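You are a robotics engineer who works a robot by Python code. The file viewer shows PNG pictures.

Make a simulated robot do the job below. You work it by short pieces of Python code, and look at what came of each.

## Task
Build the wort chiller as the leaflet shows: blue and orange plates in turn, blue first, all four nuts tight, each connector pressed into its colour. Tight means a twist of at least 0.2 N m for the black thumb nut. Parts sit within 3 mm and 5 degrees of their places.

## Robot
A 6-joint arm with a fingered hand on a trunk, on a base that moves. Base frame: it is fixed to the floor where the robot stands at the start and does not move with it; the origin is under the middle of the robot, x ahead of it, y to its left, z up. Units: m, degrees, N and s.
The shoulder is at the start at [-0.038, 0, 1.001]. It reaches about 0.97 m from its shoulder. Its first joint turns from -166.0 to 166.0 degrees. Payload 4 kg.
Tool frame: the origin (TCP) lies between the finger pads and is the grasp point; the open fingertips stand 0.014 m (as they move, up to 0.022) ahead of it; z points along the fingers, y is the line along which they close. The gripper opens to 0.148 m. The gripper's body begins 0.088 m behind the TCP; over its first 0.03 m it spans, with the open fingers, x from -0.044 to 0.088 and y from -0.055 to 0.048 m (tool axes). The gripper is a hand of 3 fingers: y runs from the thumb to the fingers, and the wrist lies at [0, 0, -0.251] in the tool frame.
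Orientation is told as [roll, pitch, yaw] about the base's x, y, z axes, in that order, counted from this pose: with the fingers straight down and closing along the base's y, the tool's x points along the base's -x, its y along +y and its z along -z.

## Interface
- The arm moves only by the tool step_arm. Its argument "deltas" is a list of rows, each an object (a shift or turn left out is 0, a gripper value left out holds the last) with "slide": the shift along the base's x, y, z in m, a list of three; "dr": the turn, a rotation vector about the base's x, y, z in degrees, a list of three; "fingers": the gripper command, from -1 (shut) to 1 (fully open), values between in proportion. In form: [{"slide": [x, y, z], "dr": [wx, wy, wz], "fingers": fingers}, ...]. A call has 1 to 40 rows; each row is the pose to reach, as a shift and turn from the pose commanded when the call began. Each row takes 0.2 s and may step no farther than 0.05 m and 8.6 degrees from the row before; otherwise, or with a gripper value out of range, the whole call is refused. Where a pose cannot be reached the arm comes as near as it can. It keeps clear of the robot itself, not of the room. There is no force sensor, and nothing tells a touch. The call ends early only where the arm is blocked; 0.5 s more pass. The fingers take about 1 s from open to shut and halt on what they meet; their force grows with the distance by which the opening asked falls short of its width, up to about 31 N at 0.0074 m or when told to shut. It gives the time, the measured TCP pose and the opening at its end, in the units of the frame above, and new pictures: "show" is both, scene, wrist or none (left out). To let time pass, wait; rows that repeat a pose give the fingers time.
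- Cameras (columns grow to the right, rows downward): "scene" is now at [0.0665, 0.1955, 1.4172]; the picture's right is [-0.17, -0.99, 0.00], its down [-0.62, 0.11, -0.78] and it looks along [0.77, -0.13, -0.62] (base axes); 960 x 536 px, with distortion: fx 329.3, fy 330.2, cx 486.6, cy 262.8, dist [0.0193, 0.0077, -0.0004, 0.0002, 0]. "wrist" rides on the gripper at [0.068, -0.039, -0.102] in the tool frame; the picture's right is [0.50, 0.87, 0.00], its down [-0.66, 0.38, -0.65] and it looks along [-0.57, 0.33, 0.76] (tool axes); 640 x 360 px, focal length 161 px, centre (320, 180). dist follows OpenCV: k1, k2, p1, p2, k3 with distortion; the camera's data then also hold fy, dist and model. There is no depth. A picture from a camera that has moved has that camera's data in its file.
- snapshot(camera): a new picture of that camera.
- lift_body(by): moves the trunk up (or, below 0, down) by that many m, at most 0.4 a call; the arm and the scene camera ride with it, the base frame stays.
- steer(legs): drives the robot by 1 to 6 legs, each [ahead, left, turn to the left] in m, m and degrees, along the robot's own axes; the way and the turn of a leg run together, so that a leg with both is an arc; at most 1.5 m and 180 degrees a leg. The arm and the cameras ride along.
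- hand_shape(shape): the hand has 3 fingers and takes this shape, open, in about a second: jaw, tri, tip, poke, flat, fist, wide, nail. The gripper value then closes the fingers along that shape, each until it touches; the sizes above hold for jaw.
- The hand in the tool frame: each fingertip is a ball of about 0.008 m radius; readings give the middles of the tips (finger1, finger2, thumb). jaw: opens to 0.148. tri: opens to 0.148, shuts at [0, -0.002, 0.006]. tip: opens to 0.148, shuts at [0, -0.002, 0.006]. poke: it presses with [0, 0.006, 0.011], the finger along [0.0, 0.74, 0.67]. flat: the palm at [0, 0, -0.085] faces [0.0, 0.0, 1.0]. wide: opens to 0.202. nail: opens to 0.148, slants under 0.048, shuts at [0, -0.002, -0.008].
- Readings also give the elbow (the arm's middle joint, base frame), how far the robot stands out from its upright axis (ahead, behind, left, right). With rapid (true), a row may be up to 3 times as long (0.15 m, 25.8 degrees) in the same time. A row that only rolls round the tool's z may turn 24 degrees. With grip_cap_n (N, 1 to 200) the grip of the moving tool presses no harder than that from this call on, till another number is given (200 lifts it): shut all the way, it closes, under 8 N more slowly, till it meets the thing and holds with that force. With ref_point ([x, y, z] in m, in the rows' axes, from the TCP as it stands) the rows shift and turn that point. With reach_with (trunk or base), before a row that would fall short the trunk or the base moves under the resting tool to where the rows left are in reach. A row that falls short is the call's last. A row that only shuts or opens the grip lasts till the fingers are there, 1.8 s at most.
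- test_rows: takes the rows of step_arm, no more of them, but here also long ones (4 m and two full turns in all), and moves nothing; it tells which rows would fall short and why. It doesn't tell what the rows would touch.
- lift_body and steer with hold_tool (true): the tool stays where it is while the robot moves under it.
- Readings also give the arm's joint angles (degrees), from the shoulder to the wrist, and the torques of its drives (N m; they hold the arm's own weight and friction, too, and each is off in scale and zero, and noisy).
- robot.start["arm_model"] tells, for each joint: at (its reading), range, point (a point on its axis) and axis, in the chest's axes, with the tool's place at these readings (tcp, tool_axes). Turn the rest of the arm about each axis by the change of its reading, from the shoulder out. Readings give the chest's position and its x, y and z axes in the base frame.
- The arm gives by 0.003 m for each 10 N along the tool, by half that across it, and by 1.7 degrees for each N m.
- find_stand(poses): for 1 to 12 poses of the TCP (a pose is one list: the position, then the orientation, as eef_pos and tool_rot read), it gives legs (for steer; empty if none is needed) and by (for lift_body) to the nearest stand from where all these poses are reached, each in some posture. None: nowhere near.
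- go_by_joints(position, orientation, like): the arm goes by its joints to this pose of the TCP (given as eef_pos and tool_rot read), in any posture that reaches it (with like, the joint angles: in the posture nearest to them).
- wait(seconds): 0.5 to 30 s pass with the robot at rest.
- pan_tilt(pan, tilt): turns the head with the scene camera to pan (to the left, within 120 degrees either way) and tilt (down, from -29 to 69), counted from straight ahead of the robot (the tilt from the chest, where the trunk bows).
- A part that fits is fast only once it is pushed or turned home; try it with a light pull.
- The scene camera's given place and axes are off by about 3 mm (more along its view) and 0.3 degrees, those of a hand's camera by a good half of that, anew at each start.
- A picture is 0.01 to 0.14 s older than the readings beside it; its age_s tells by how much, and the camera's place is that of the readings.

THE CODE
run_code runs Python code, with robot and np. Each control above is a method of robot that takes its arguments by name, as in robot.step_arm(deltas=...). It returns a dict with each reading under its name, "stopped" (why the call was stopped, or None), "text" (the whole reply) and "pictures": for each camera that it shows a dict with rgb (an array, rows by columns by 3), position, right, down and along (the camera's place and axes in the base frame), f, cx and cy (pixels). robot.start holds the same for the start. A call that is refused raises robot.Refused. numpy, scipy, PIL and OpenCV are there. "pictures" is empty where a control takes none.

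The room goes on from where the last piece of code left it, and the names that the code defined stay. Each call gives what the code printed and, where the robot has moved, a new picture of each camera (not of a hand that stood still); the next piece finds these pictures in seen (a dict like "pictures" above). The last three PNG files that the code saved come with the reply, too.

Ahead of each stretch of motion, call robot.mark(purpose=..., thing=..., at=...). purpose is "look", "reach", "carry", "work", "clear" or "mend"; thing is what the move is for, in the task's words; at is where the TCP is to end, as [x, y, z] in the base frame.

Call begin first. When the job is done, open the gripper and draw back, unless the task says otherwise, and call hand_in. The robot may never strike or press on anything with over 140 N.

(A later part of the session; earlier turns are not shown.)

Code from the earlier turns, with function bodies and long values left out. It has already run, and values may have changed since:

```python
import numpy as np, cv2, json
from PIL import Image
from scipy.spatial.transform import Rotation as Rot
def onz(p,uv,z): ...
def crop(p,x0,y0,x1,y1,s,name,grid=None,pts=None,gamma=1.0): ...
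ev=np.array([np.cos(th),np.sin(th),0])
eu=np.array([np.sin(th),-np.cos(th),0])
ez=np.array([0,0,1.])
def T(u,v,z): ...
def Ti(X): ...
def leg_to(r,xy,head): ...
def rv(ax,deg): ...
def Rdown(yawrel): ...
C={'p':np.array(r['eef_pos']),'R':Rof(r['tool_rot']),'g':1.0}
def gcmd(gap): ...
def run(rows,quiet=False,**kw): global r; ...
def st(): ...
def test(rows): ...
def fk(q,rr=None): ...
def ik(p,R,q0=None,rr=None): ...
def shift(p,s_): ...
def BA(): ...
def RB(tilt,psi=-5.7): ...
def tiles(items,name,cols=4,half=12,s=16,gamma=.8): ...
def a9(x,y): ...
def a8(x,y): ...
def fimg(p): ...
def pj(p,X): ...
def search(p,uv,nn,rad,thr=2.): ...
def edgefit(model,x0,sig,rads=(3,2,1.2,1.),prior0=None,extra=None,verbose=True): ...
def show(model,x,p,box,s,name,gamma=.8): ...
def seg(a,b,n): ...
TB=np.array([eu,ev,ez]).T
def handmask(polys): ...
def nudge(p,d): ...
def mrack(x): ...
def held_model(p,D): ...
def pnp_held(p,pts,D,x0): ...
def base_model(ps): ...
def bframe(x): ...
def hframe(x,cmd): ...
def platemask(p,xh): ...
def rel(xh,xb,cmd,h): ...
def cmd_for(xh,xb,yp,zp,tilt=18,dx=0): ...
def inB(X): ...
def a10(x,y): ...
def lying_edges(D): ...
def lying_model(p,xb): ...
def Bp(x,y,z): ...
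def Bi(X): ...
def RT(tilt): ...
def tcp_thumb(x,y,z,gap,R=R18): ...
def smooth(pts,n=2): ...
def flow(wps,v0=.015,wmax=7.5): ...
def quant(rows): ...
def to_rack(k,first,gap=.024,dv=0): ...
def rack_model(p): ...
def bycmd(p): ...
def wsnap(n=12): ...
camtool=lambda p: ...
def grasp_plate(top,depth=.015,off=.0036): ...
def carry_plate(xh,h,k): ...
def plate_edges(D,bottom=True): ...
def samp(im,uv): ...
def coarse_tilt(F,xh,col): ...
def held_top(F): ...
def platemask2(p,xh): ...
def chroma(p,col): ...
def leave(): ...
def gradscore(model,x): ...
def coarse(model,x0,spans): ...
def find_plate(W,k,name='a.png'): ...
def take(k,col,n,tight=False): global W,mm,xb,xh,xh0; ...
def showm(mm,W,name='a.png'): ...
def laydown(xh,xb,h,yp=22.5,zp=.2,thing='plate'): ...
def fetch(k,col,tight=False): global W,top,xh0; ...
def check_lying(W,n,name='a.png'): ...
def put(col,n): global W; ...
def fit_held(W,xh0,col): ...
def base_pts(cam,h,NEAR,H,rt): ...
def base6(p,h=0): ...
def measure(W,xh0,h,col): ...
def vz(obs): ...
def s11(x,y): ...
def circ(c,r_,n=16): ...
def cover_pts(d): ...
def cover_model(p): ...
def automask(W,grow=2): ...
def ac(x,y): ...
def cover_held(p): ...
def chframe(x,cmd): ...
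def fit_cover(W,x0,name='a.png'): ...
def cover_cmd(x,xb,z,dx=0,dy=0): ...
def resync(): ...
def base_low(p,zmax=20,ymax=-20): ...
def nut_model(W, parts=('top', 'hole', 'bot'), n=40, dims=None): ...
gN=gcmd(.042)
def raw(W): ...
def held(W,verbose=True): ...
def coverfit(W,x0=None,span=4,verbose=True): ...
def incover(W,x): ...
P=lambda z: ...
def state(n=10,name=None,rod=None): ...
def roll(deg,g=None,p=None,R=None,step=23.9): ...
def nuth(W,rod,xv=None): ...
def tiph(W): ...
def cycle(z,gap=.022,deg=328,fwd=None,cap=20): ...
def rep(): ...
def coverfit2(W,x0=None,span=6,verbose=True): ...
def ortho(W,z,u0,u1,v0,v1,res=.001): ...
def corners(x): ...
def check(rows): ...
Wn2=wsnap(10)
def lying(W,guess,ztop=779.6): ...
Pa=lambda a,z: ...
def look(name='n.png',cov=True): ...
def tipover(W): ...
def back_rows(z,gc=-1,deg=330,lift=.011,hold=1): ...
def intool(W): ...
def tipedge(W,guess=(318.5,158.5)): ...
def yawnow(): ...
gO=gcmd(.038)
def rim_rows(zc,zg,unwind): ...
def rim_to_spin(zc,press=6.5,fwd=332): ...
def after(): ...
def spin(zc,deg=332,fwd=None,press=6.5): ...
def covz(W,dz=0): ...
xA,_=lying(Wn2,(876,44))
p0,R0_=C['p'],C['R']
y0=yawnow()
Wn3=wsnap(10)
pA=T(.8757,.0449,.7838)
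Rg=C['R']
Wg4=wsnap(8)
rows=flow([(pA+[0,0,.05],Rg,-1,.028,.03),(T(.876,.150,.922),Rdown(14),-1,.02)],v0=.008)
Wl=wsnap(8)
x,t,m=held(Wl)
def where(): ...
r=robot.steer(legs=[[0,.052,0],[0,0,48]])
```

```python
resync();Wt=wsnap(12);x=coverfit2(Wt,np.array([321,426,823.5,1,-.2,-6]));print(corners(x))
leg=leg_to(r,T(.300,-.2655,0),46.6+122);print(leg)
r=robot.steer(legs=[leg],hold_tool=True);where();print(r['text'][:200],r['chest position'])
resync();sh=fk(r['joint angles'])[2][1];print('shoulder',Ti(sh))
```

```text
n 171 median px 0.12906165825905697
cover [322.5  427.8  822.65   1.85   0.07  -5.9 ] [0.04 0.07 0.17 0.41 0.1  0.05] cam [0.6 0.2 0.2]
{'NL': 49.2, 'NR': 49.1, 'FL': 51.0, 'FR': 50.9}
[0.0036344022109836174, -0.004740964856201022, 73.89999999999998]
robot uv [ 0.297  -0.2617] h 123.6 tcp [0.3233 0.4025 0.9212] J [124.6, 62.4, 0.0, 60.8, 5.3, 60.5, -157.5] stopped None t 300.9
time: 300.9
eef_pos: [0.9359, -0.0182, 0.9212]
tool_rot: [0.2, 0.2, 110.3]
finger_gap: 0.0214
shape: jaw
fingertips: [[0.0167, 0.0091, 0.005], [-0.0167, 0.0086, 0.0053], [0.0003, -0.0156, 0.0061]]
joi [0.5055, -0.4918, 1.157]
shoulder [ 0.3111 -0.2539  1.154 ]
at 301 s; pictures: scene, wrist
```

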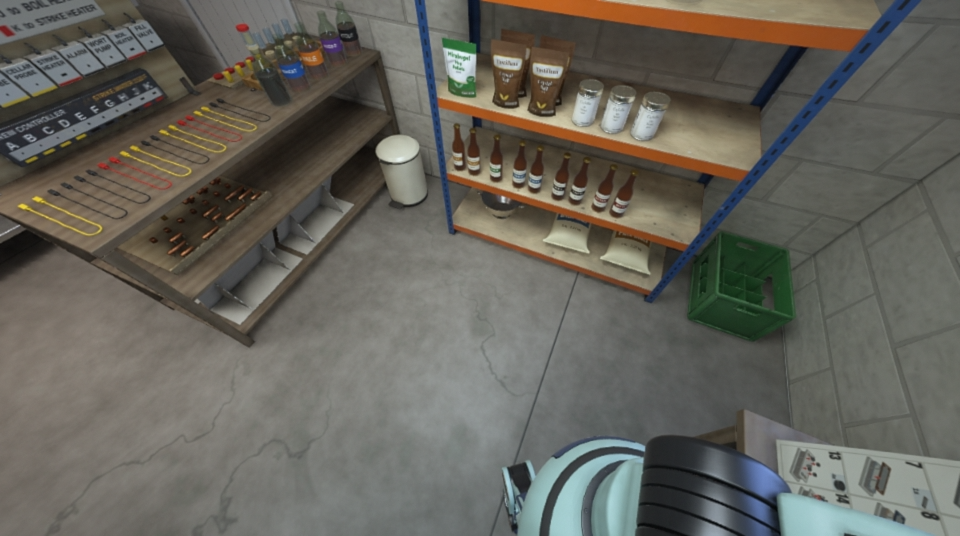

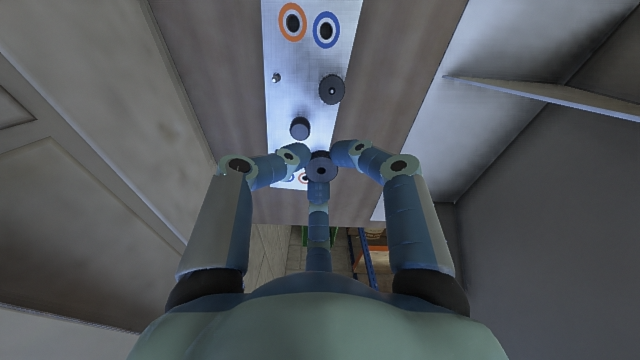

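```python
Wt2=wsnap(12);xt=coverfit2(Wt2,np.array([321,426,823.5,1,-.2,-6]));print(corners(xt))
a=crop(Wt,255,75,355,135,9,None,grid=10,gamma=.7);b=crop(Wt2,255,55,355,115,9,None,grid=10,gamma=.7);Image.fromarray(np.hstack([a,b])).save('n.png')
c,R_=bframe(xt);rod=Ti(c+R_@np.array([45.2,29.8,15])*1e-3)*1e3;print(rod)
for uv in [(273.6,79),(332,90.7)]: print(Ti(onz(Wt2,uv,rod[2]*1e-3+.0005))*1e3)
hv=T(rod[0]*1e-3,rod[1]*1e-3,.866)
rows=flow([(hv+[0,0,.035],Rdown(60),-1,.028,.025),(hv,Rdown(60),-1,.008)],v0=.015)
check(rows);print(test(rows+[(hv-[0,0,.027],Rdown(60),-1)]))
```

```text
n 149 median px 0.13786482268709052
cover [321.73 426.48 822.99   2.38   0.26  -5.76] [0.04 0.09 0.17 0.46 0.12 0.05] cam [-0.1  0.4  0.5]
{'NL': 49.4, 'NR': 49.0, 'FL': 51.8, 'FR': 51.4}
[369.6995 450.951  839.0068]
[370.1693 450.8504 839.5068]
[363.5795 392.7493 839.5068]
rows 6 clear 0.177 |J7| 157.0 |J1| 128.0 ik 0.0 elbow min 36.0 end [ 128.   79.    0.   36.    5.   68. -156.]
every row is in reach
at 301 s; pictures: scene, wrist, n.png
```

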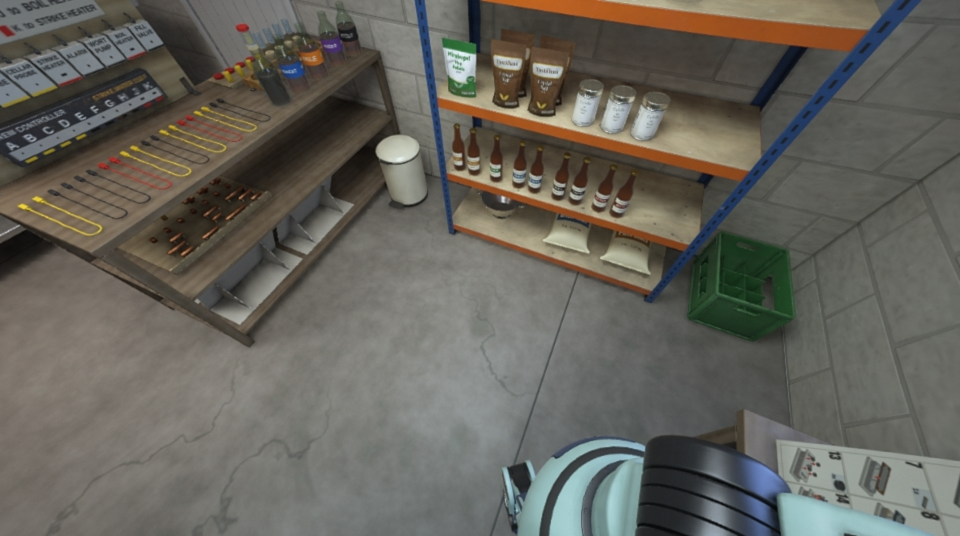

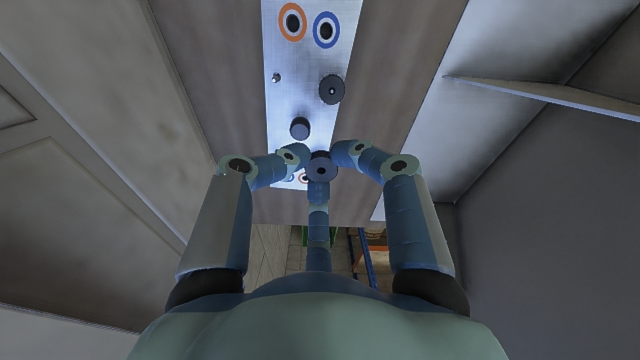

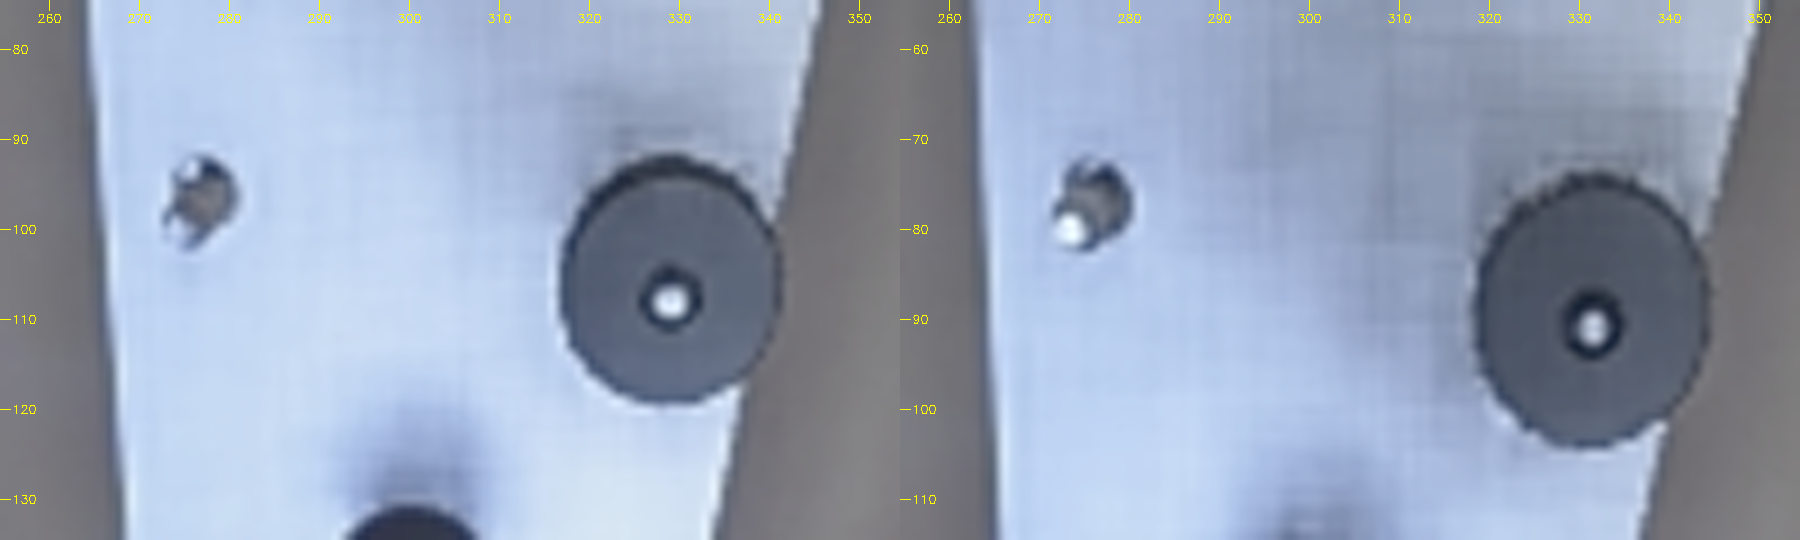

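```python
t=np.array([-.6,2.3,2.9]);Rr=Rdown(60);off=(Rr@t)@TB;a1=np.array([369.7,450.7])-off[:2];hv=Pa(a1,864)
rows=flow([(hv+[0,0,.035],Rr,-1,.028,.025),(hv,Rr,-1,.008)],v0=.015)
run(rows);Wh3=wsnap(12);x,t2,m=held(Wh3);xh=coverfit2(Wh3,xt);print(corners(xh))
Qt=incover(Wt2,xt);Qh=incover(Wh3,xh)
fr=onz(Qt,(273.5,79.7),.015);nr=onz(Qt,(331.5,91),.0172);print(fr*1e3,nr*1e3)
c,R_=bframe(xh);print('rod by cover',Ti(c+R_@fr)*1e3,'cmd',Ti(C['p'])*1e3,'nut',Ti(C['p']+Rr@t*1e-3)*1e3)
_=crop(Wh3,280,110,420,200,11,'n.png',grid=10,gamma=.7,pts=np.vstack([pj(Qh,nr),pj(Qh,fr),pj(Qh,fr-[0,0,.015])]))
```

```text
t 302.7 uvz [0.3721 0.4531 0.8645] err mm [0.8 0.7 0.5] deg [ 0.  -0.1  0. ] gap 0.0214 
  J [128.1, 80.4, 0.0, 33.8, 4.7, 69.3, -156.4] tq [1.24, -19.28, -0.35, -6.82, -0.01, -0.13, -0.15] 
  tips [[0.0167, 0.0091, 0.005], [-0.0169, 0.0096, 0.0047], [0.0003, -0.0156, 0.0061]]
nut free fit [-1.12  1.47  2.71] tips centre [-0.2   2.53] r 18.13 -> top centre [-0.88  1.34  2.35]
n 163 median px 0.12969202623401774
cover [320.36 425.58 824.17   2.2    0.3   -5.92] [0.05 0.07 0.15 0.23 0.06 0.04] cam [1.5 0.4 1. ]
{'NL': 50.7, 'NR': 50.2, 'FL': 52.9, 'FR': 52.5}
[44.9684 29.9616 15.    ] [ 44.4551 -28.3075  17.2   ]
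rod by cover [368.1971 450.1523 840.0707] cmd [371.3696 452.3919 864.    ] nut [369.7 450.7 861.1]
at 303 s; pictures: scene, wrist, n.png
```

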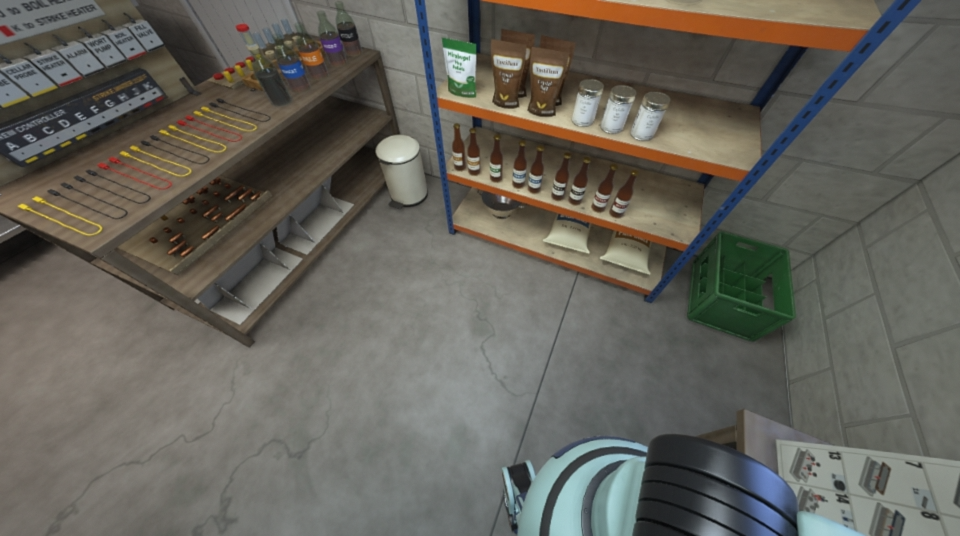

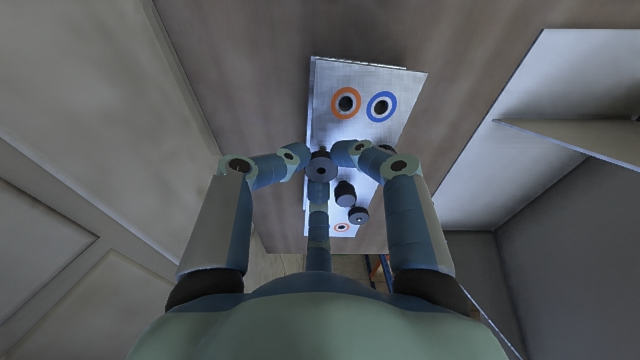

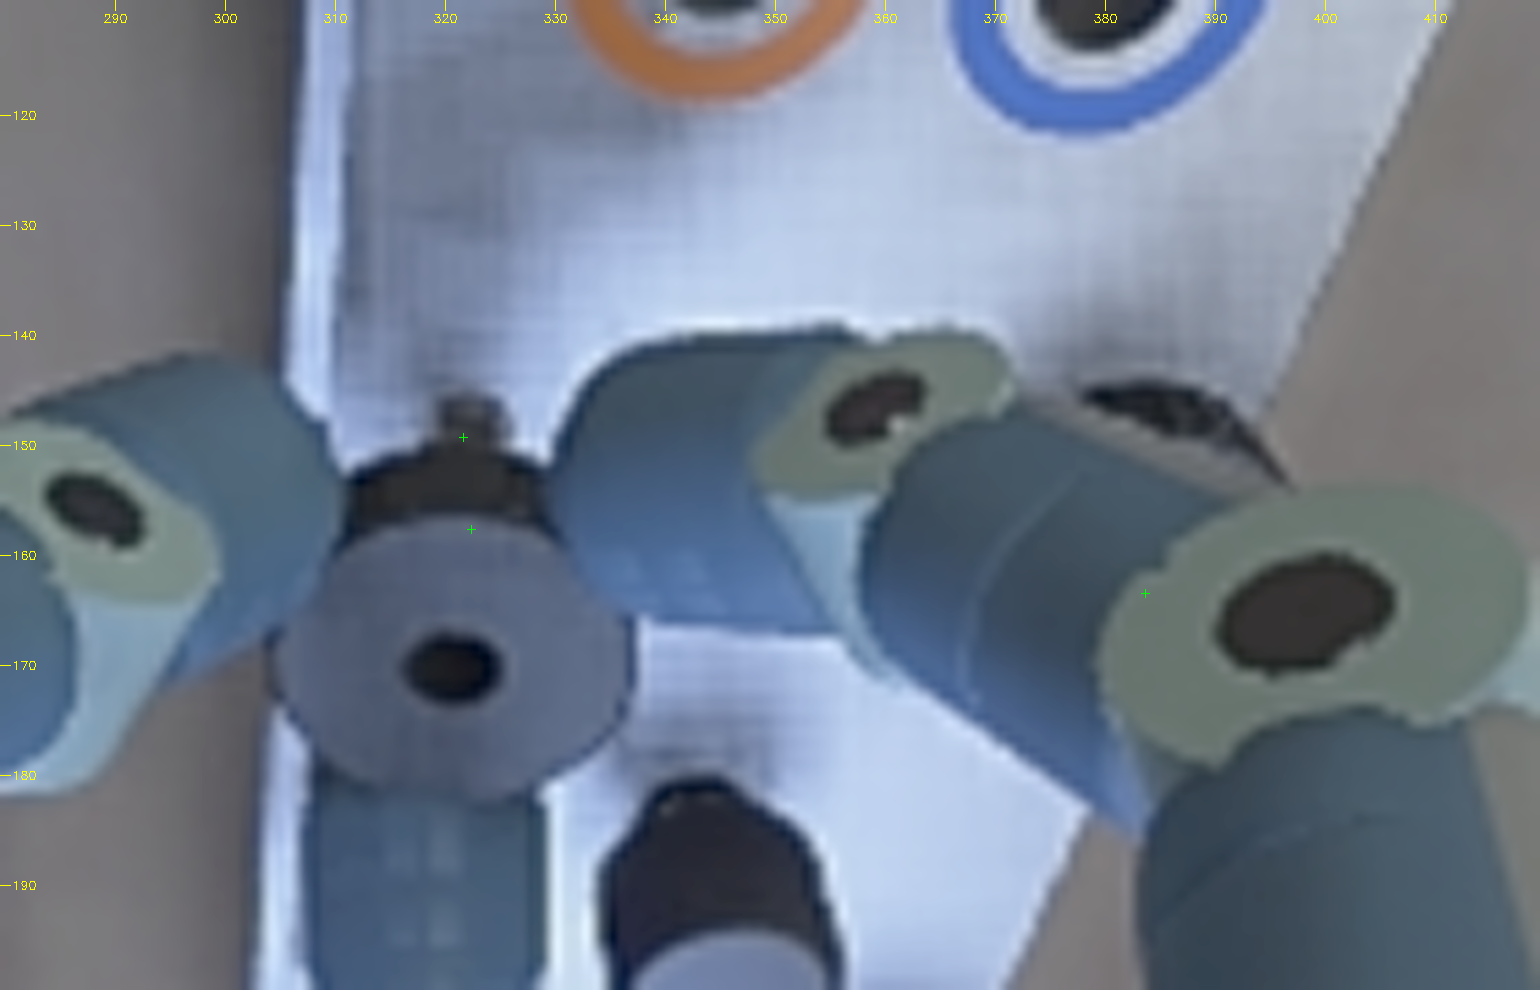

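```python
a1=np.array([370.7,451.1]);ax=np.array([369.2,450.2])
run([(Pa(a1,z),Rr,-1) for z in (860,855.5,851.5,848,845,842.6)]);rep()
Wp=wsnap(12);print(tipover(Wp));xh=coverfit2(Wp,xt);c,R_=bframe(xh);print('rod by cover',Ti(c+R_@fr)*1e3)
def axis_err(W,z):
    """offset of the rod's tip from the tool axis, in table axes (mm), for a tip at height z"""
    tip=tiph(W)[1];X=Ti(onz(W,tip,z*1e-3))*1e3;return X.round(2)
print(axis_err(Wp,839.3));_=crop(Wp,280,130,360,200,14,'n.png',grid=10,gamma=.7)
```

```text
t 304.3 uvz [0.3721 0.4518 0.8436] err mm [1.4 0.7 1. ] deg [ 0.1 -0.2  0. ] gap 0.0214 
  J [127.9, 81.9, 0.0, 33.9, 4.8, 67.5, -156.3] tq [1.8, -18.14, -0.26, -5.69, -0.26, -0.05, -0.11] 
  tips [[0.0167, 0.0091, 0.005], [-0.0176, 0.0108, 0.0057], [0.0003, -0.0156, 0.0061]]
t 304.3 J7 -156.3 tq [1.8, -18.14, -0.26, -5.69, -0.26, -0.05, -0.11] gap 0.0214 r [19.  20.6 15.6] ang [-1. -2.  1.] z [5.  5.7 6.1]
-1.51
n 161 median px 0.12025592855804576
cover [321.36 425.73 823.6    2.51   0.12  -5.93] [0.04 0.07 0.13 0.2  0.05 0.04] cam [0.9 0.5 1.3]
rod by cover [369.1434 450.2037 839.813 ]
[369.32 450.21 839.3 ]
at 304 s; pictures: scene, wrist, n.png
```

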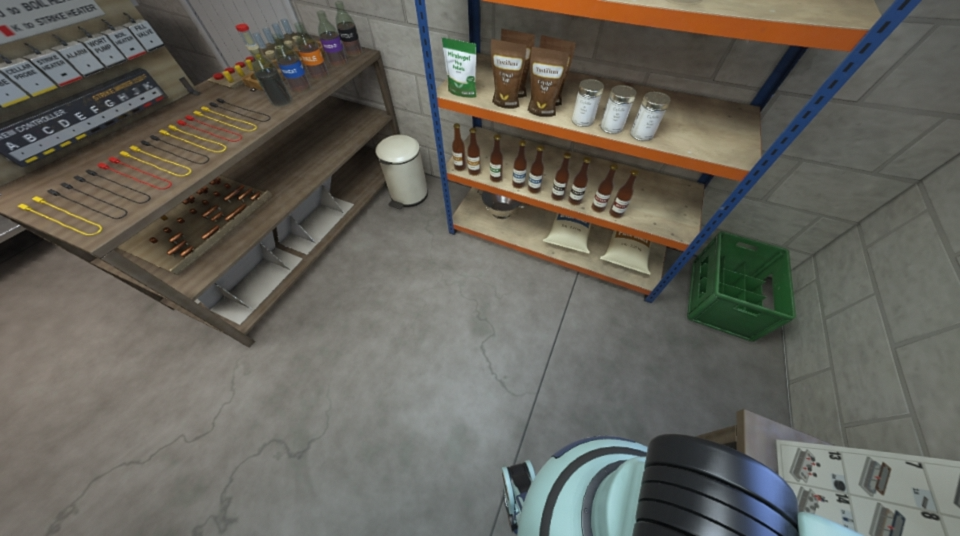

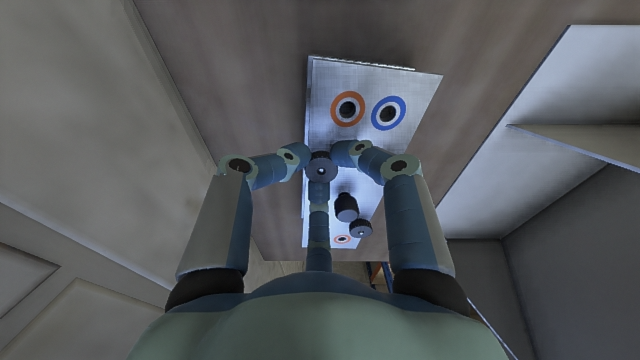

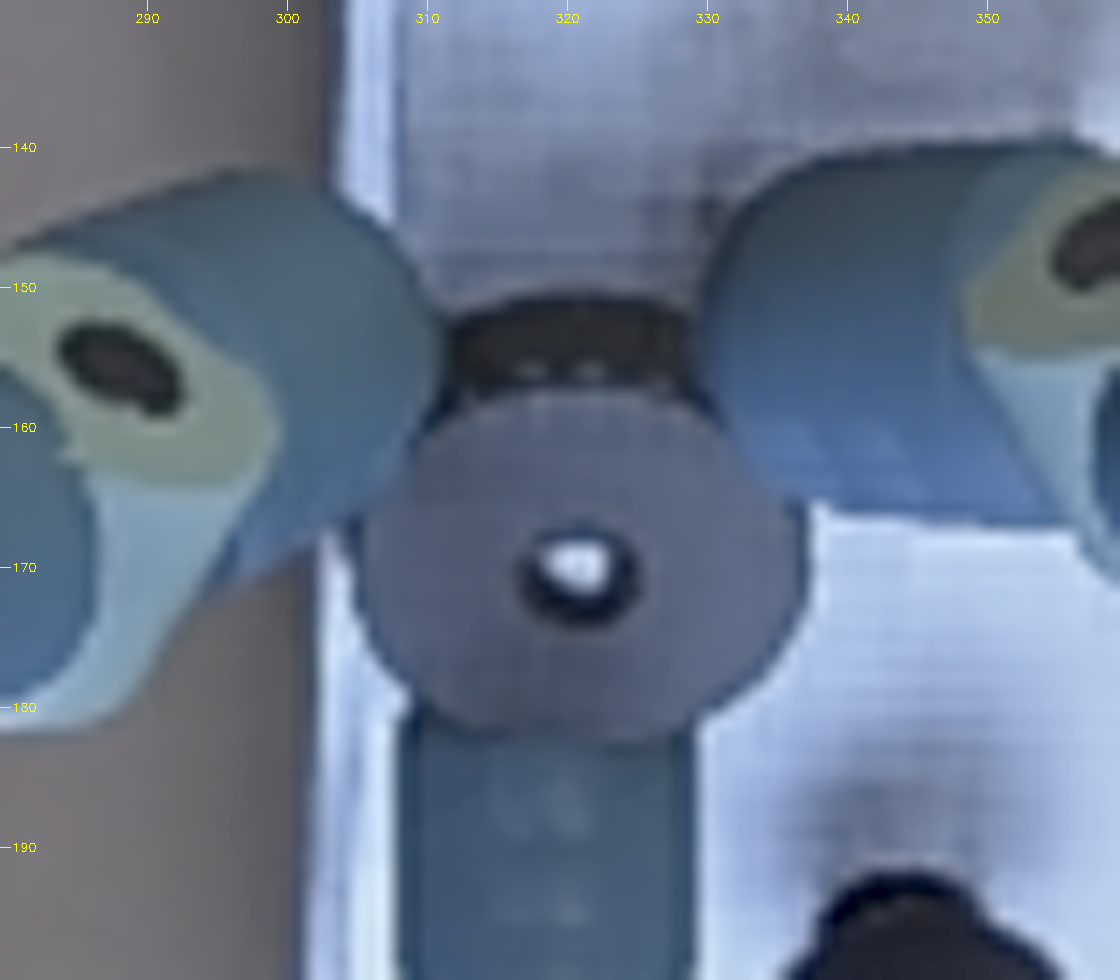

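```python
gT=gcmd(.0088);gO=gcmd(.036)
def placed_to_spin(zc,press=7,fwd=332):
    p0,R0_=C['p'],C['R'];up=P(zc+4);tot=r['joint angles'][6]+166.5;Rn=R0_@rv([0,0,1],-tot);pn=P(zc-press)
    rows=[(p0,R0_,gO),((p0+up)/2,R0_,gO),(up,R0_@rv([0,0,1],-min(8,tot/2)),gO)]
    if tot>16: rows+=roll(-(tot-8),gT,up,rows[-1][1],step=23.95)
    else: rows+=[(up,Rn,gT)]
    rows+=[(up,Rn,gT),(P(zc+1),Rn,gT),(pn,Rn,gT)];rows+=roll(fwd,gT,pn,Rn)
    run(rows,quiet=True);return after()
robot.mark(purpose='work',thing='black thumb nut',at=list(P(851.5)))
W_,d=placed_to_spin(858.5);Ws=[W_];print(corners(coverfit2(W_,xt+[0,0,-6,0,0,0])))
Image.fromarray(np.hstack([crop(w,295,130,345,180,18,None,grid=5,gamma=.55) for w in Ws])).save('n.png')
```

```text
t 309.6 z 857.1 cam [-0.7  1.3  5.9] J7 165.4 tq [0.1, -13.37, -0.31, -3.58, 0.14, -0.28, -0.03] tip-edge 12.29 [318.82 159.89] r [11.6 13.  12. ] ang [-1. -9. -2.]
n 152 median px 0.12117916828116214
cover [319.98 425.12 819.01   2.23   0.24  -6.1 ] [0.04 0.09 0.15 0.21 0.07 0.05] cam [-0.7  1.3  5.9]
{'NL': 45.5, 'NR': 45.1, 'FL': 47.7, 'FR': 47.4}
at 310 s; pictures: scene, wrist, n.png
```

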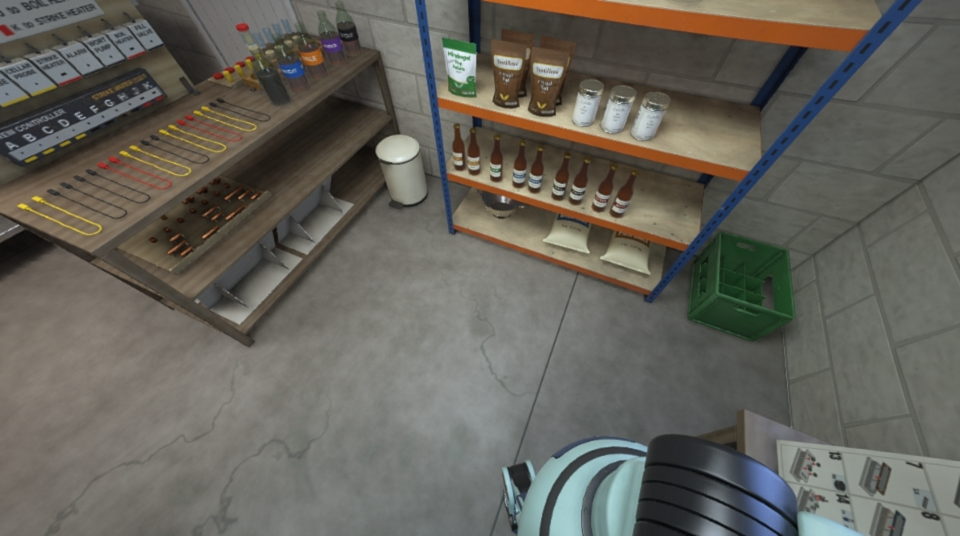

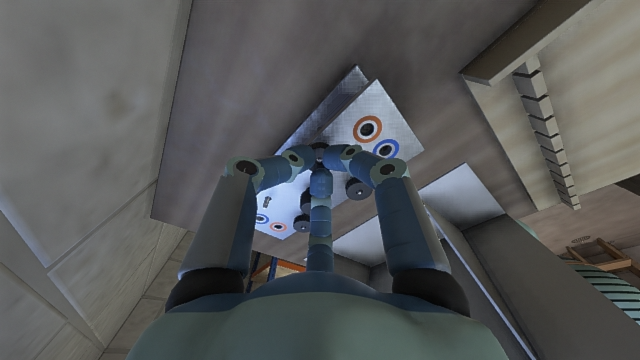

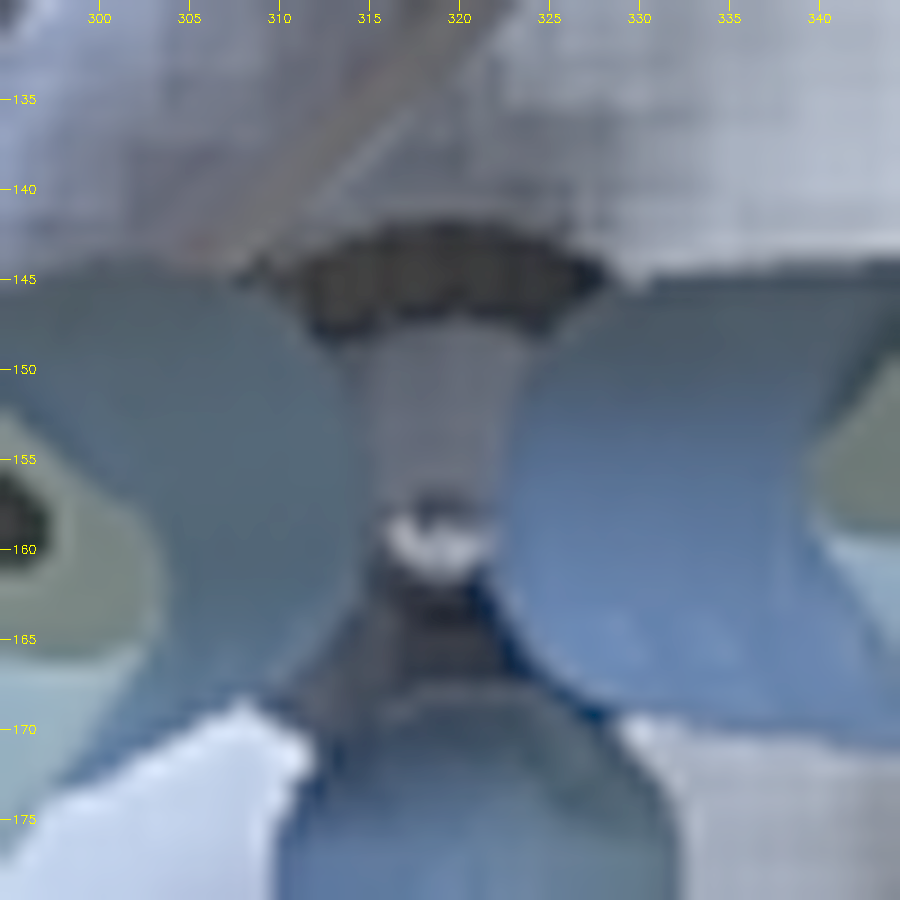

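```python
zc=857.3;Ws=[];last=d
for i in range(3):
    W_,d=spin(zc,press=7);Ws.append(W_);zc-=.9
    if r['joint torques'][6]>.03: break
print(corners(coverfit2(W_,xt+[0,0,-6,0,0,0])))
Image.fromarray(np.hstack([crop(w,300,135,340,175,15,None,grid=5,gamma=.55) for w in Ws])).save('n.png')
```

```text
t 316.5 z 856.8 cam [1.2 1.7 7.3] J7 165.2 tq [0.0, -13.66, -0.31, -4.41, 0.18, -0.74, -0.04] tip-edge 13.04 [318.72 160.44] r [13.6 12.8 12.9] ang [ 14. -17.   0.]
t 323.6 z 855.0 cam [ 0.1 -0.9  7.8] J7 165.4 tq [0.71, -13.7, -0.33, -3.96, 0.1, -0.68, -0.03] tip-edge 13.8 [318.16 160.35] r [13.1 12.8 12.9] ang [  2. -17.   0.]
t 330.5 z 855.0 cam [1.5 2.1 7.3] J7 165.3 tq [-0.65, -12.76, -0.34, -2.32, 0.42, 0.12, -0.01] tip-edge 13.05 [317.01 161.9 ] r [13.1 12.  12.4] ang [-10.   2.   0.]
n 120 median px 0.11133221216929624
cover [318.73 425.1  817.89   1.32   0.36  -6.21] [0.05 0.1  0.16 0.24 0.09 0.06] cam [1.5 2.1 7.3]
{'NL': 44.9, 'NR': 44.3, 'FL': 46.3, 'FR': 45.7}
at 330 s; pictures: scene, wrist, n.png
```

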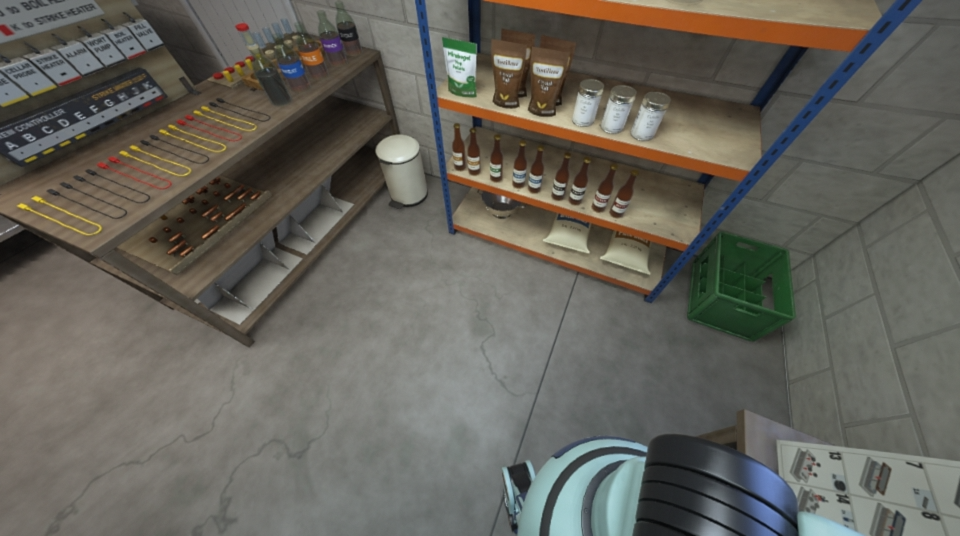

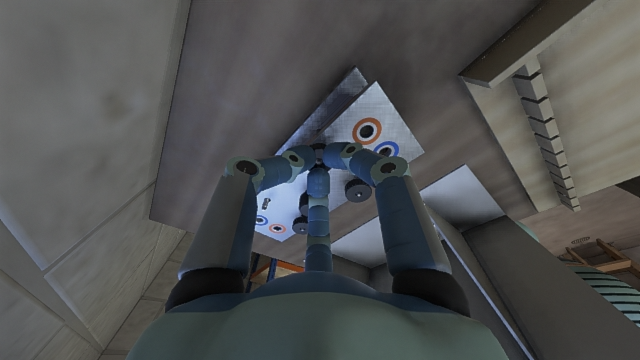

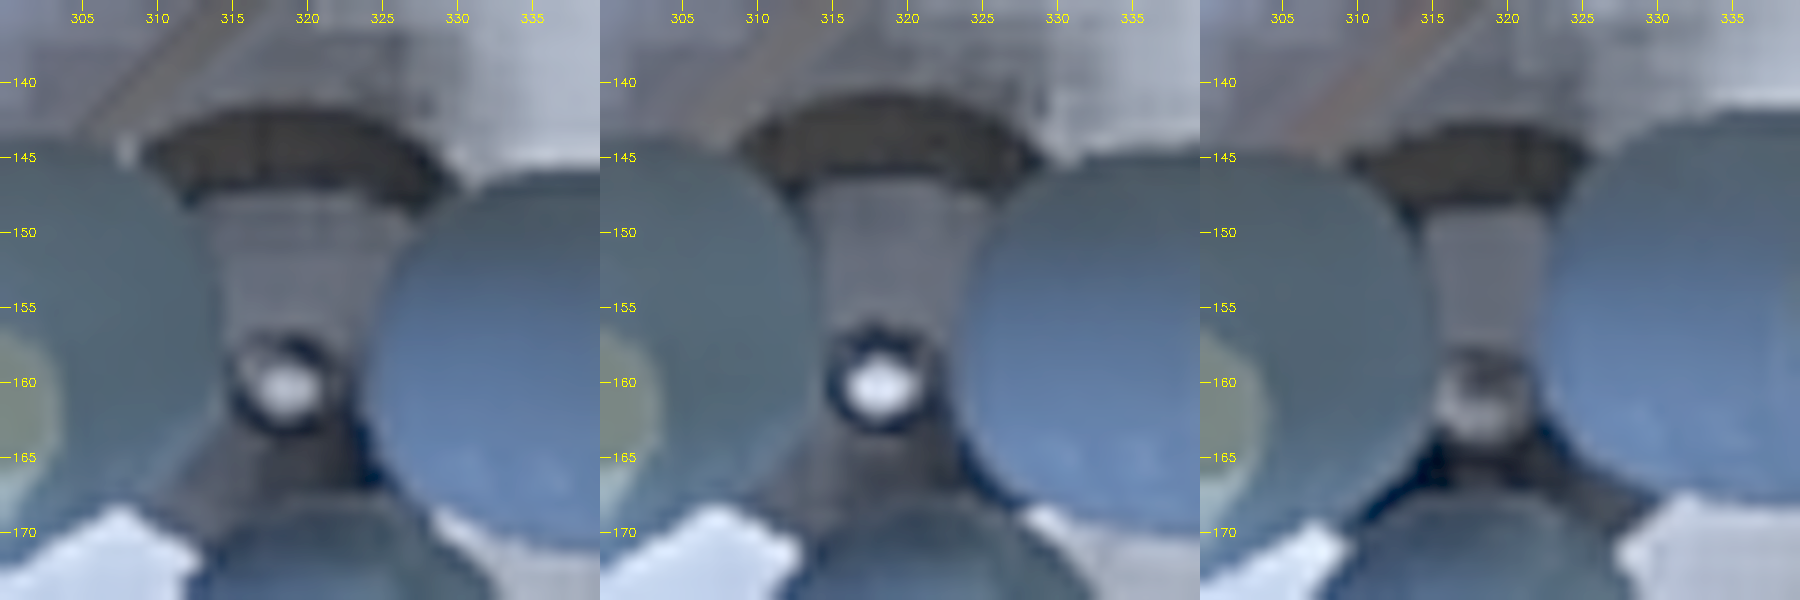

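```python
y0=yawnow();print(y0)
pD=T(.7765,.2775,.7838)
rows=flow([(T(.372,.440,.895),Rdown(y0+10),gN,.035,.025),(T(.60,.37,.90),Rdown(y0+70),gN,.048,.1),(pD+[0,0,.08],Rdown(y0+125),gN,.02)],v0=.015,wmax=8.4)
rows=[(P(862),C['R'],gT)]+[(a,b,gN) for a,b,_ in rows[1:]]
print(test(rows))
q=r['joint angles']
for x_ in rows: q,e=ik(x_[0],x_[1],q)
print(len(rows),q.round(1),[Ti(x_[0]).round(3) for x_ in rows[:4]])
print(test(rows+[(pD,rows[-1][1],gN)]))
```

```text
98.19999999999999
would fall short: row 17 (row 17: joint 1 at its end (1 is at the shoulder); short by 0.01 m and 2.0 degrees; no clear posture reaches the last pose from here; it does with the base -0.071 m ahead and 0.071 to the left; it does with the tool turned by [0.0, -15.0, 0.0] degrees about the base axes; with reach_with the robot looks for a place from which the rows are in reach)

17 [164.6  81.8   0.   35.1   1.6  68.7   5.1] [array([0.369, 0.45 , 0.862]), array([0.377, 0.44 , 0.889]), array([0.402, 0.431, 0.896]), array([0.433, 0.421, 0.896])]
would fall short: row 17, 18 (row 17: joint 1 at its end (1 is at the shoulder); short by 0.01 m and 2.0 degrees; the last pose is in reach with the trunk moved by -0.05 m; with reach_with the robot looks for a place from which the rows are in reach)
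at 330 s; pictures: scene, wrist
```

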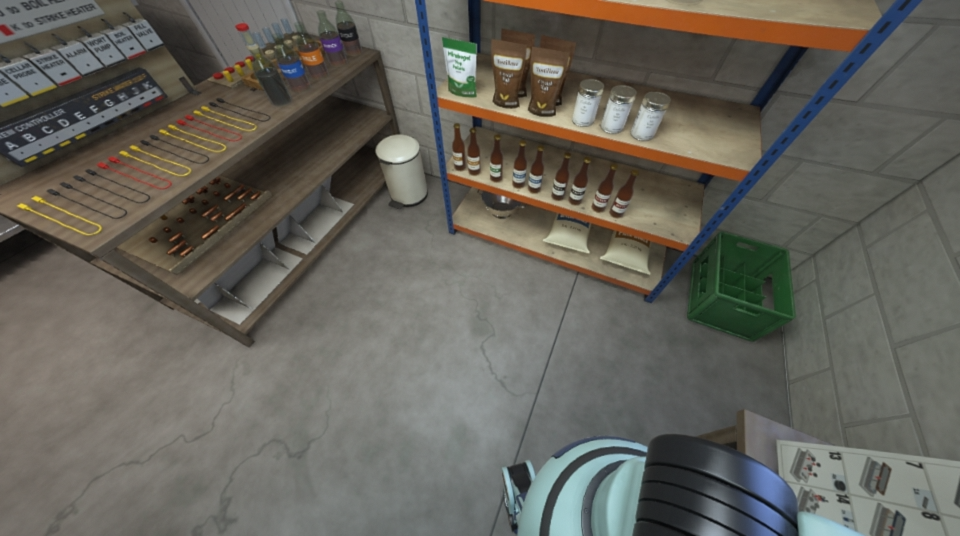

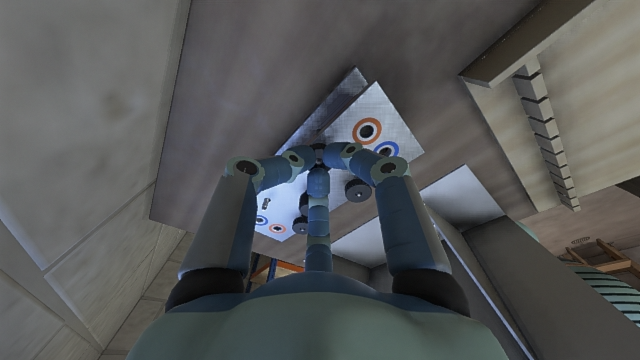

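```python
def lean(R,ang,dirdeg):
    """lean the hand so that its wrist moves toward dirdeg (table axes)"""
    d=np.cos(np.radians(dirdeg))*eu+np.sin(np.radians(dirdeg))*ev;return rv(np.cross(ez,d),ang)@R
RD=lean(Rdown(225),3,150)
rows=flow([(T(.372,.440,.895),Rdown(y0+10),gN,.035,.025),(T(.60,.37,.90),Rdown(y0+70),gN,.048,.1),(pD+[0,0,.082],RD,gN,.02)],v0=.015,wmax=8.4)
rows=[(P(862),C['R'],gT)]+[(a,b,gN) for a,b,_ in rows[1:]]
print(test(rows),test(rows+[(pD,RD,gN)]));check(rows)
if 'every row' in test(rows):
    robot.mark(purpose='reach',thing='black thumb nut',at=list(pD))
    run(rows)
    r=robot.lift_body(by=-.06);where();resync();print('shoulder',Ti(fk(r['joint angles'])[2][1]),Ti(C['p']),Rot.from_matrix(C['R']@RD.T).as_rotvec(degrees=True))
    Wn4=wsnap(10);x,m=lying(Wn4,Ti(pD)*1e3);_=show(m,x,Wn4,(270,110,370,200),10,'n.png')
```

```text
every row is in reach
 every row is in reach

rows 17 clear 0.172 |J7| 166.0 |J1| 163.0 ik 0.0 elbow min 35.0 end [163.  81.   0.  37.  -1.  67.   6.]
Traceback (most recent call last):
  File "code124", line 10, in <module>
    run(rows)
    ~~~^^^^^^
  File "code15", line 32, in run
    r=robot.step_arm(deltas=torows(ch),**kw)
Refused: row 2 steps farther than a row can; nothing moved
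at 330 s; pictures: scene, wrist
```

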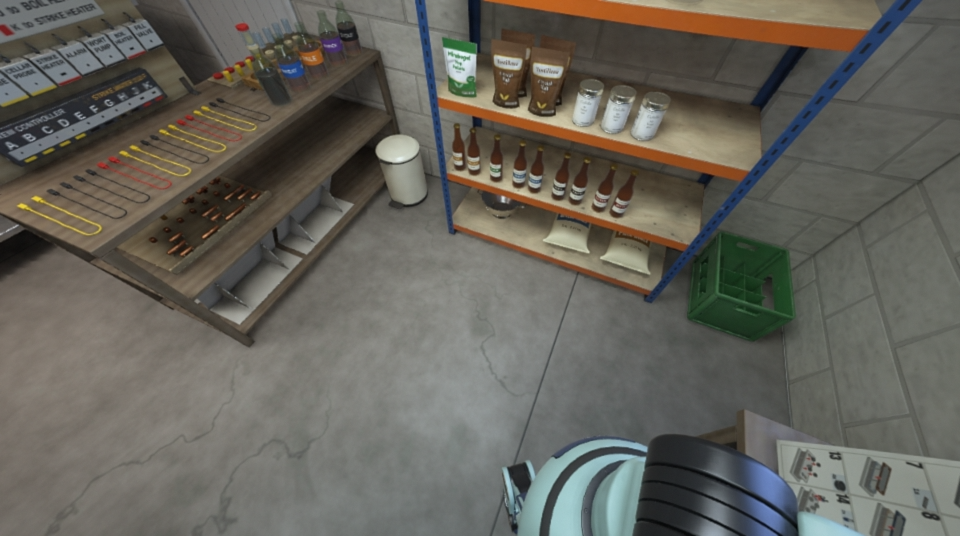

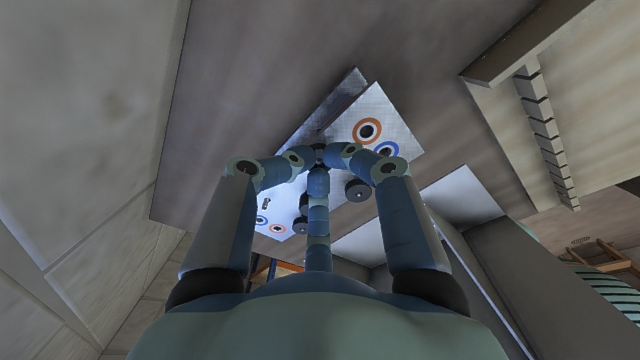

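```python
def flow_from(start,wps,**kw):
    old=dict(C);C['p'],C['R'],C['g']=start
    try: return flow(wps,**kw)
    finally: C.update(old)
first=(P(863),C['R'],gT)
rows=[first]+flow_from((first[0],first[1],gN),[(T(.375,.440,.897),Rdown(y0+10),gN,.035,.02),(T(.60,.37,.90),Rdown(y0+70),gN,.048,.1),(pD+[0,0,.082],RD,gN,.02)],v0=.022,wmax=8.4)
print(test(rows));check(rows)
if 'every row' in test(rows):
    robot.mark(purpose='reach',thing='black thumb nut',at=list(pD))
    run(rows)
    r=robot.lift_body(by=-.06);where();resync();print('shoulder',Ti(fk(r['joint angles'])[2][1]),Ti(C['p']),Rot.from_matrix(C['R']@RD.T).as_rotvec(degrees=True))
    Wn4=wsnap(10);x,m=lying(Wn4,Ti(pD)*1e3);_=show(m,x,Wn4,(270,110,370,200),10,'n.png')
```

```text
every row is in reach

rows 17 clear 0.173 |J7| 165.0 |J1| 163.0 ik 0.0 elbow min 35.0 end [163.  81.   0.  37.  -1.  67.   6.]
t 334.4 uvz [0.7779 0.2767 0.8676] err mm [ 1.4 -0.8  1.8] deg [-0.2 -0.1  0. ] gap 0.0431 
  J [163.6, 80.3, 0.0, 37.7, -1.6, 67.0, 5.6] tq [0.0, -19.38, -0.33, -6.6, -0.1, -0.14, -0.06] 
  tips [[0.0252, 0.0154, 0.0057], [-0.0255, 0.0151, 0.0061], [0.0009, -0.0283, 0.0056]]
robot uv [ 0.2968 -0.2617] h 123.6 tcp [0.7749 0.2781 0.8064] J [162.8, 78.8, 0.0, 47.6, -0.6, 62.0, 5.9] stopped None t 335.7
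shoulder [ 0.3252 -0.2456  1.0903] [0.7752 0.2779 0.8069] [-0.1733 -0.0084 -0.0309]
nut [776.2 277.4 779.6] free [775.87 277.52 780.17] cam [ 0.3 -0.1  0.5]
at 336 s; pictures: scene, wrist, n.png
```

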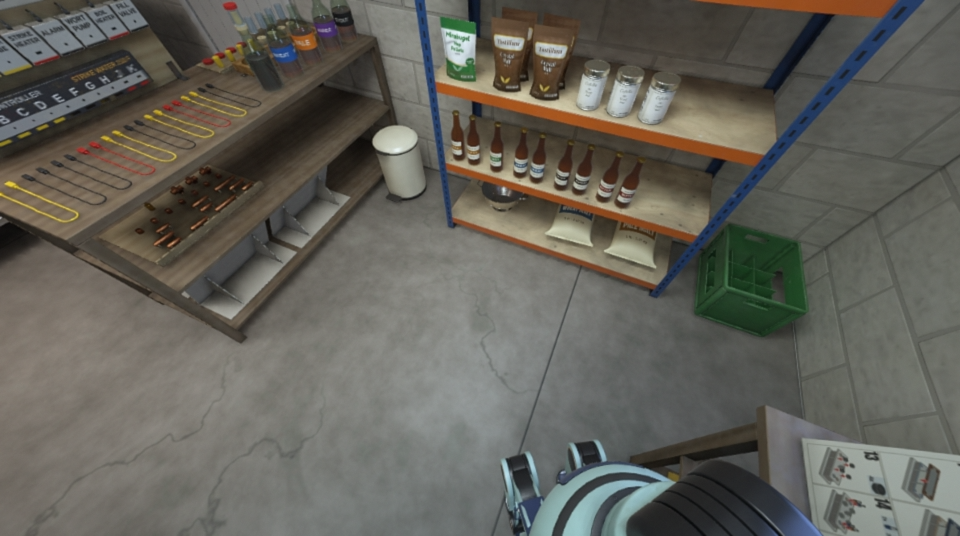

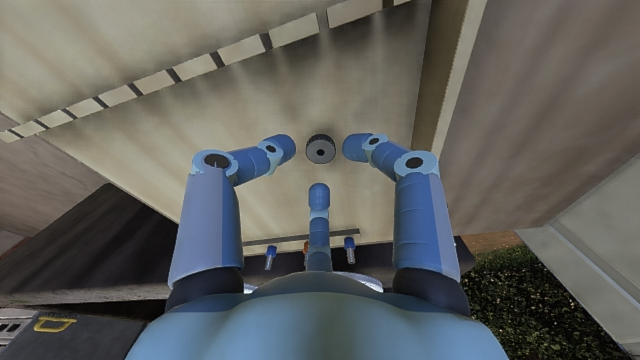

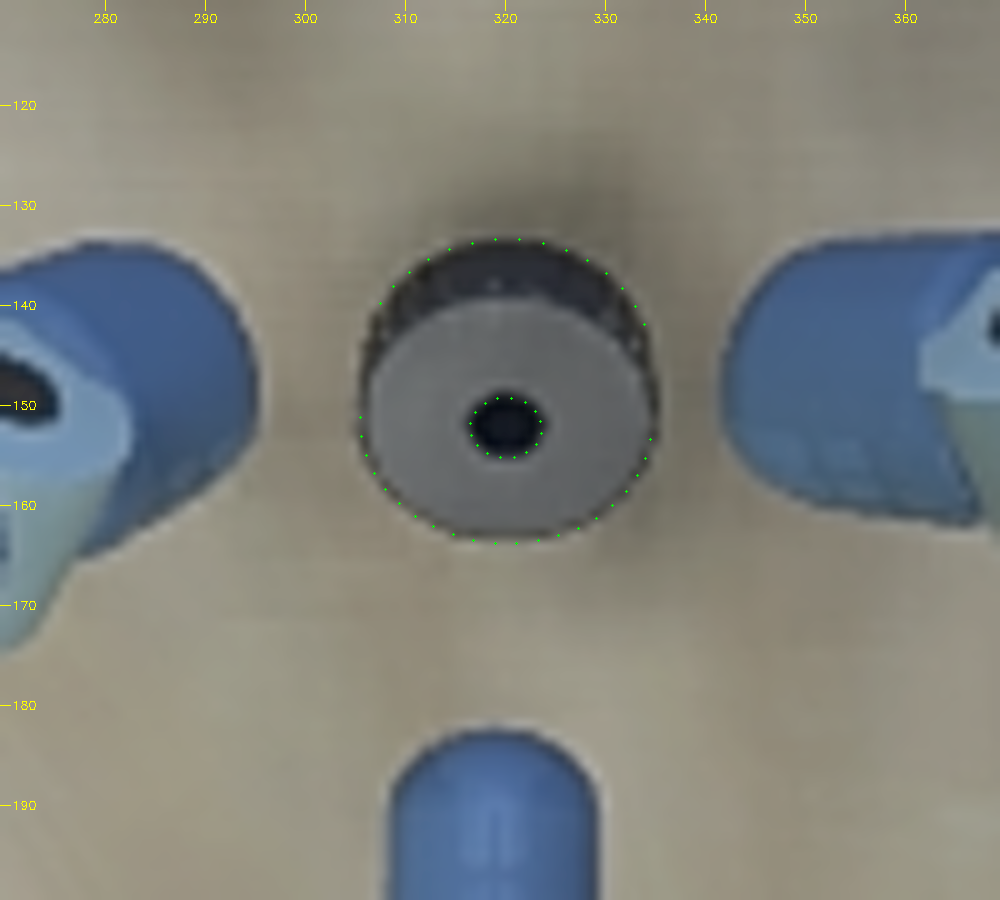

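```python
pD=T(.7761,.2774,.7838);R1=lean(Rdown(225),1.5,139)
rows=[(pD+[0,0,.012],R1,gN),(pD+[0,0,.004],R1,gN),(pD,R1,gN),(pD,R1,-1)];tt=test(rows);print(tt);assert 'every row' in tt
run(rows,grip_cap_n=8);Wg5=wsnap(8);x,t,m=held(Wg5);rep()
assert 1<t[2]<5.5 and np.hypot(t[0],t[1])<3 and r['finger_gap']<.027
Rz=lambda a:rv([0,0,1],a);Rr=Rz(127.5)@R1
FL=np.array([279.3,460.0]);off=(Rr@t)@TB;hv=Pa(FL-off[:2],864)
rows=flow([(pD+[0,0,.045],Rz(4)@R1,-1,.028,.02),(T(.70,.32,.895),Rz(28)@R1,-1,.045,.06),(T(.50,.41,.905),Rz(70)@R1,-1,.048,.1),(hv+[0,0,.036],Rz(120)@R1,-1,.035,.03),(hv,Rr,-1,.008)],v0=.008,wmax=8.3)
check(rows);tt=test(rows+[(hv-[0,0,.03],Rr,-1)]);print(tt);assert 'every row' in tt
robot.mark(purpose='carry',thing='black thumb nut',at=list(hv))
run(rows);Wh4=wsnap(12);x,t,m=held(Wh4);xh=coverfit2(Wh4,xt);print(corners(xh));Qh=incover(Wh4,xh)
fl=np.array([-46,30,15])*1e-3
_=crop(Wh4,230,90,400,200,10,'n.png',grid=10,gamma=.7,pts=np.vstack([pj(Qh,fl),pj(Qh,fl-[0,0,.015])]))
```

```text
every row is in reach

t 337.8 uvz [0.7779 0.278  0.7839] err mm [1.8 0.6 0.1] deg [ 0.3  0.  -0.1] gap 0.0232 
  J [163.6, 81.4, 0.0, 45.9, 1.5, 61.2, 4.2] tq [0.5, -17.45, -0.31, -6.01, -0.18, 0.03, -0.05] 
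  tips [[0.0178, 0.0105, 0.0061], [-0.0163, 0.0083, 0.0059], [0.0, -0.0175, 0.0065]]
nut free fit [ 3.32 -1.46  0.58] tips centre [1.27 1.35] r 18.89 -> top centre [0.56 0.08 4.9 ]
t 337.8 J7 4.2 tq [0.5, -17.45, -0.31, -6.01, -0.18, 0.03, -0.05] gap 0.0232 r [20.7 18.3 17.5] ang [1. 3. 0.] z [6.1 5.9 6.5]
rows 19 clear 0.166 |J7| 82.0 |J1| 163.0 ik 0.0 elbow min 40.0 end [120.  73.   0.  40.   8.  70. -82.]
every row is in reach

t 342.1 uvz [0.2795 0.4589 0.8638] err mm [ 0.1 -1.5 -0.2] deg [ 0.1  0.1 -0.1] gap 0.0232 
  J [119.7, 72.4, 0.0, 42.1, 8.4, 68.7, -81.8] tq [2.71, -18.92, -0.35, -6.82, 0.02, -0.14, -0.06] 
  tips [[0.0167, 0.0094, 0.0051], [-0.0153, 0.0096, 0.0051], [0.0008, -0.0168, 0.0048]]
nut free fit [ 2.45 -0.84  1.48] tips centre [0.65 1.22] r 18.02 -> top centre [0.2  0.42 4.98]
n 148 median px 0.2446213055734519
cover [324.02 426.13 824.37  -0.4   -0.4   -5.83] [0.09 0.03 0.07 0.19 0.09 0.03] cam [-0.7 -1.3 -0.4]
{'NL': 51.7, 'NR': 52.3, 'FL': 51.2, 'FR': 51.9}
at 342 s; pictures: scene, wrist, n.png
```

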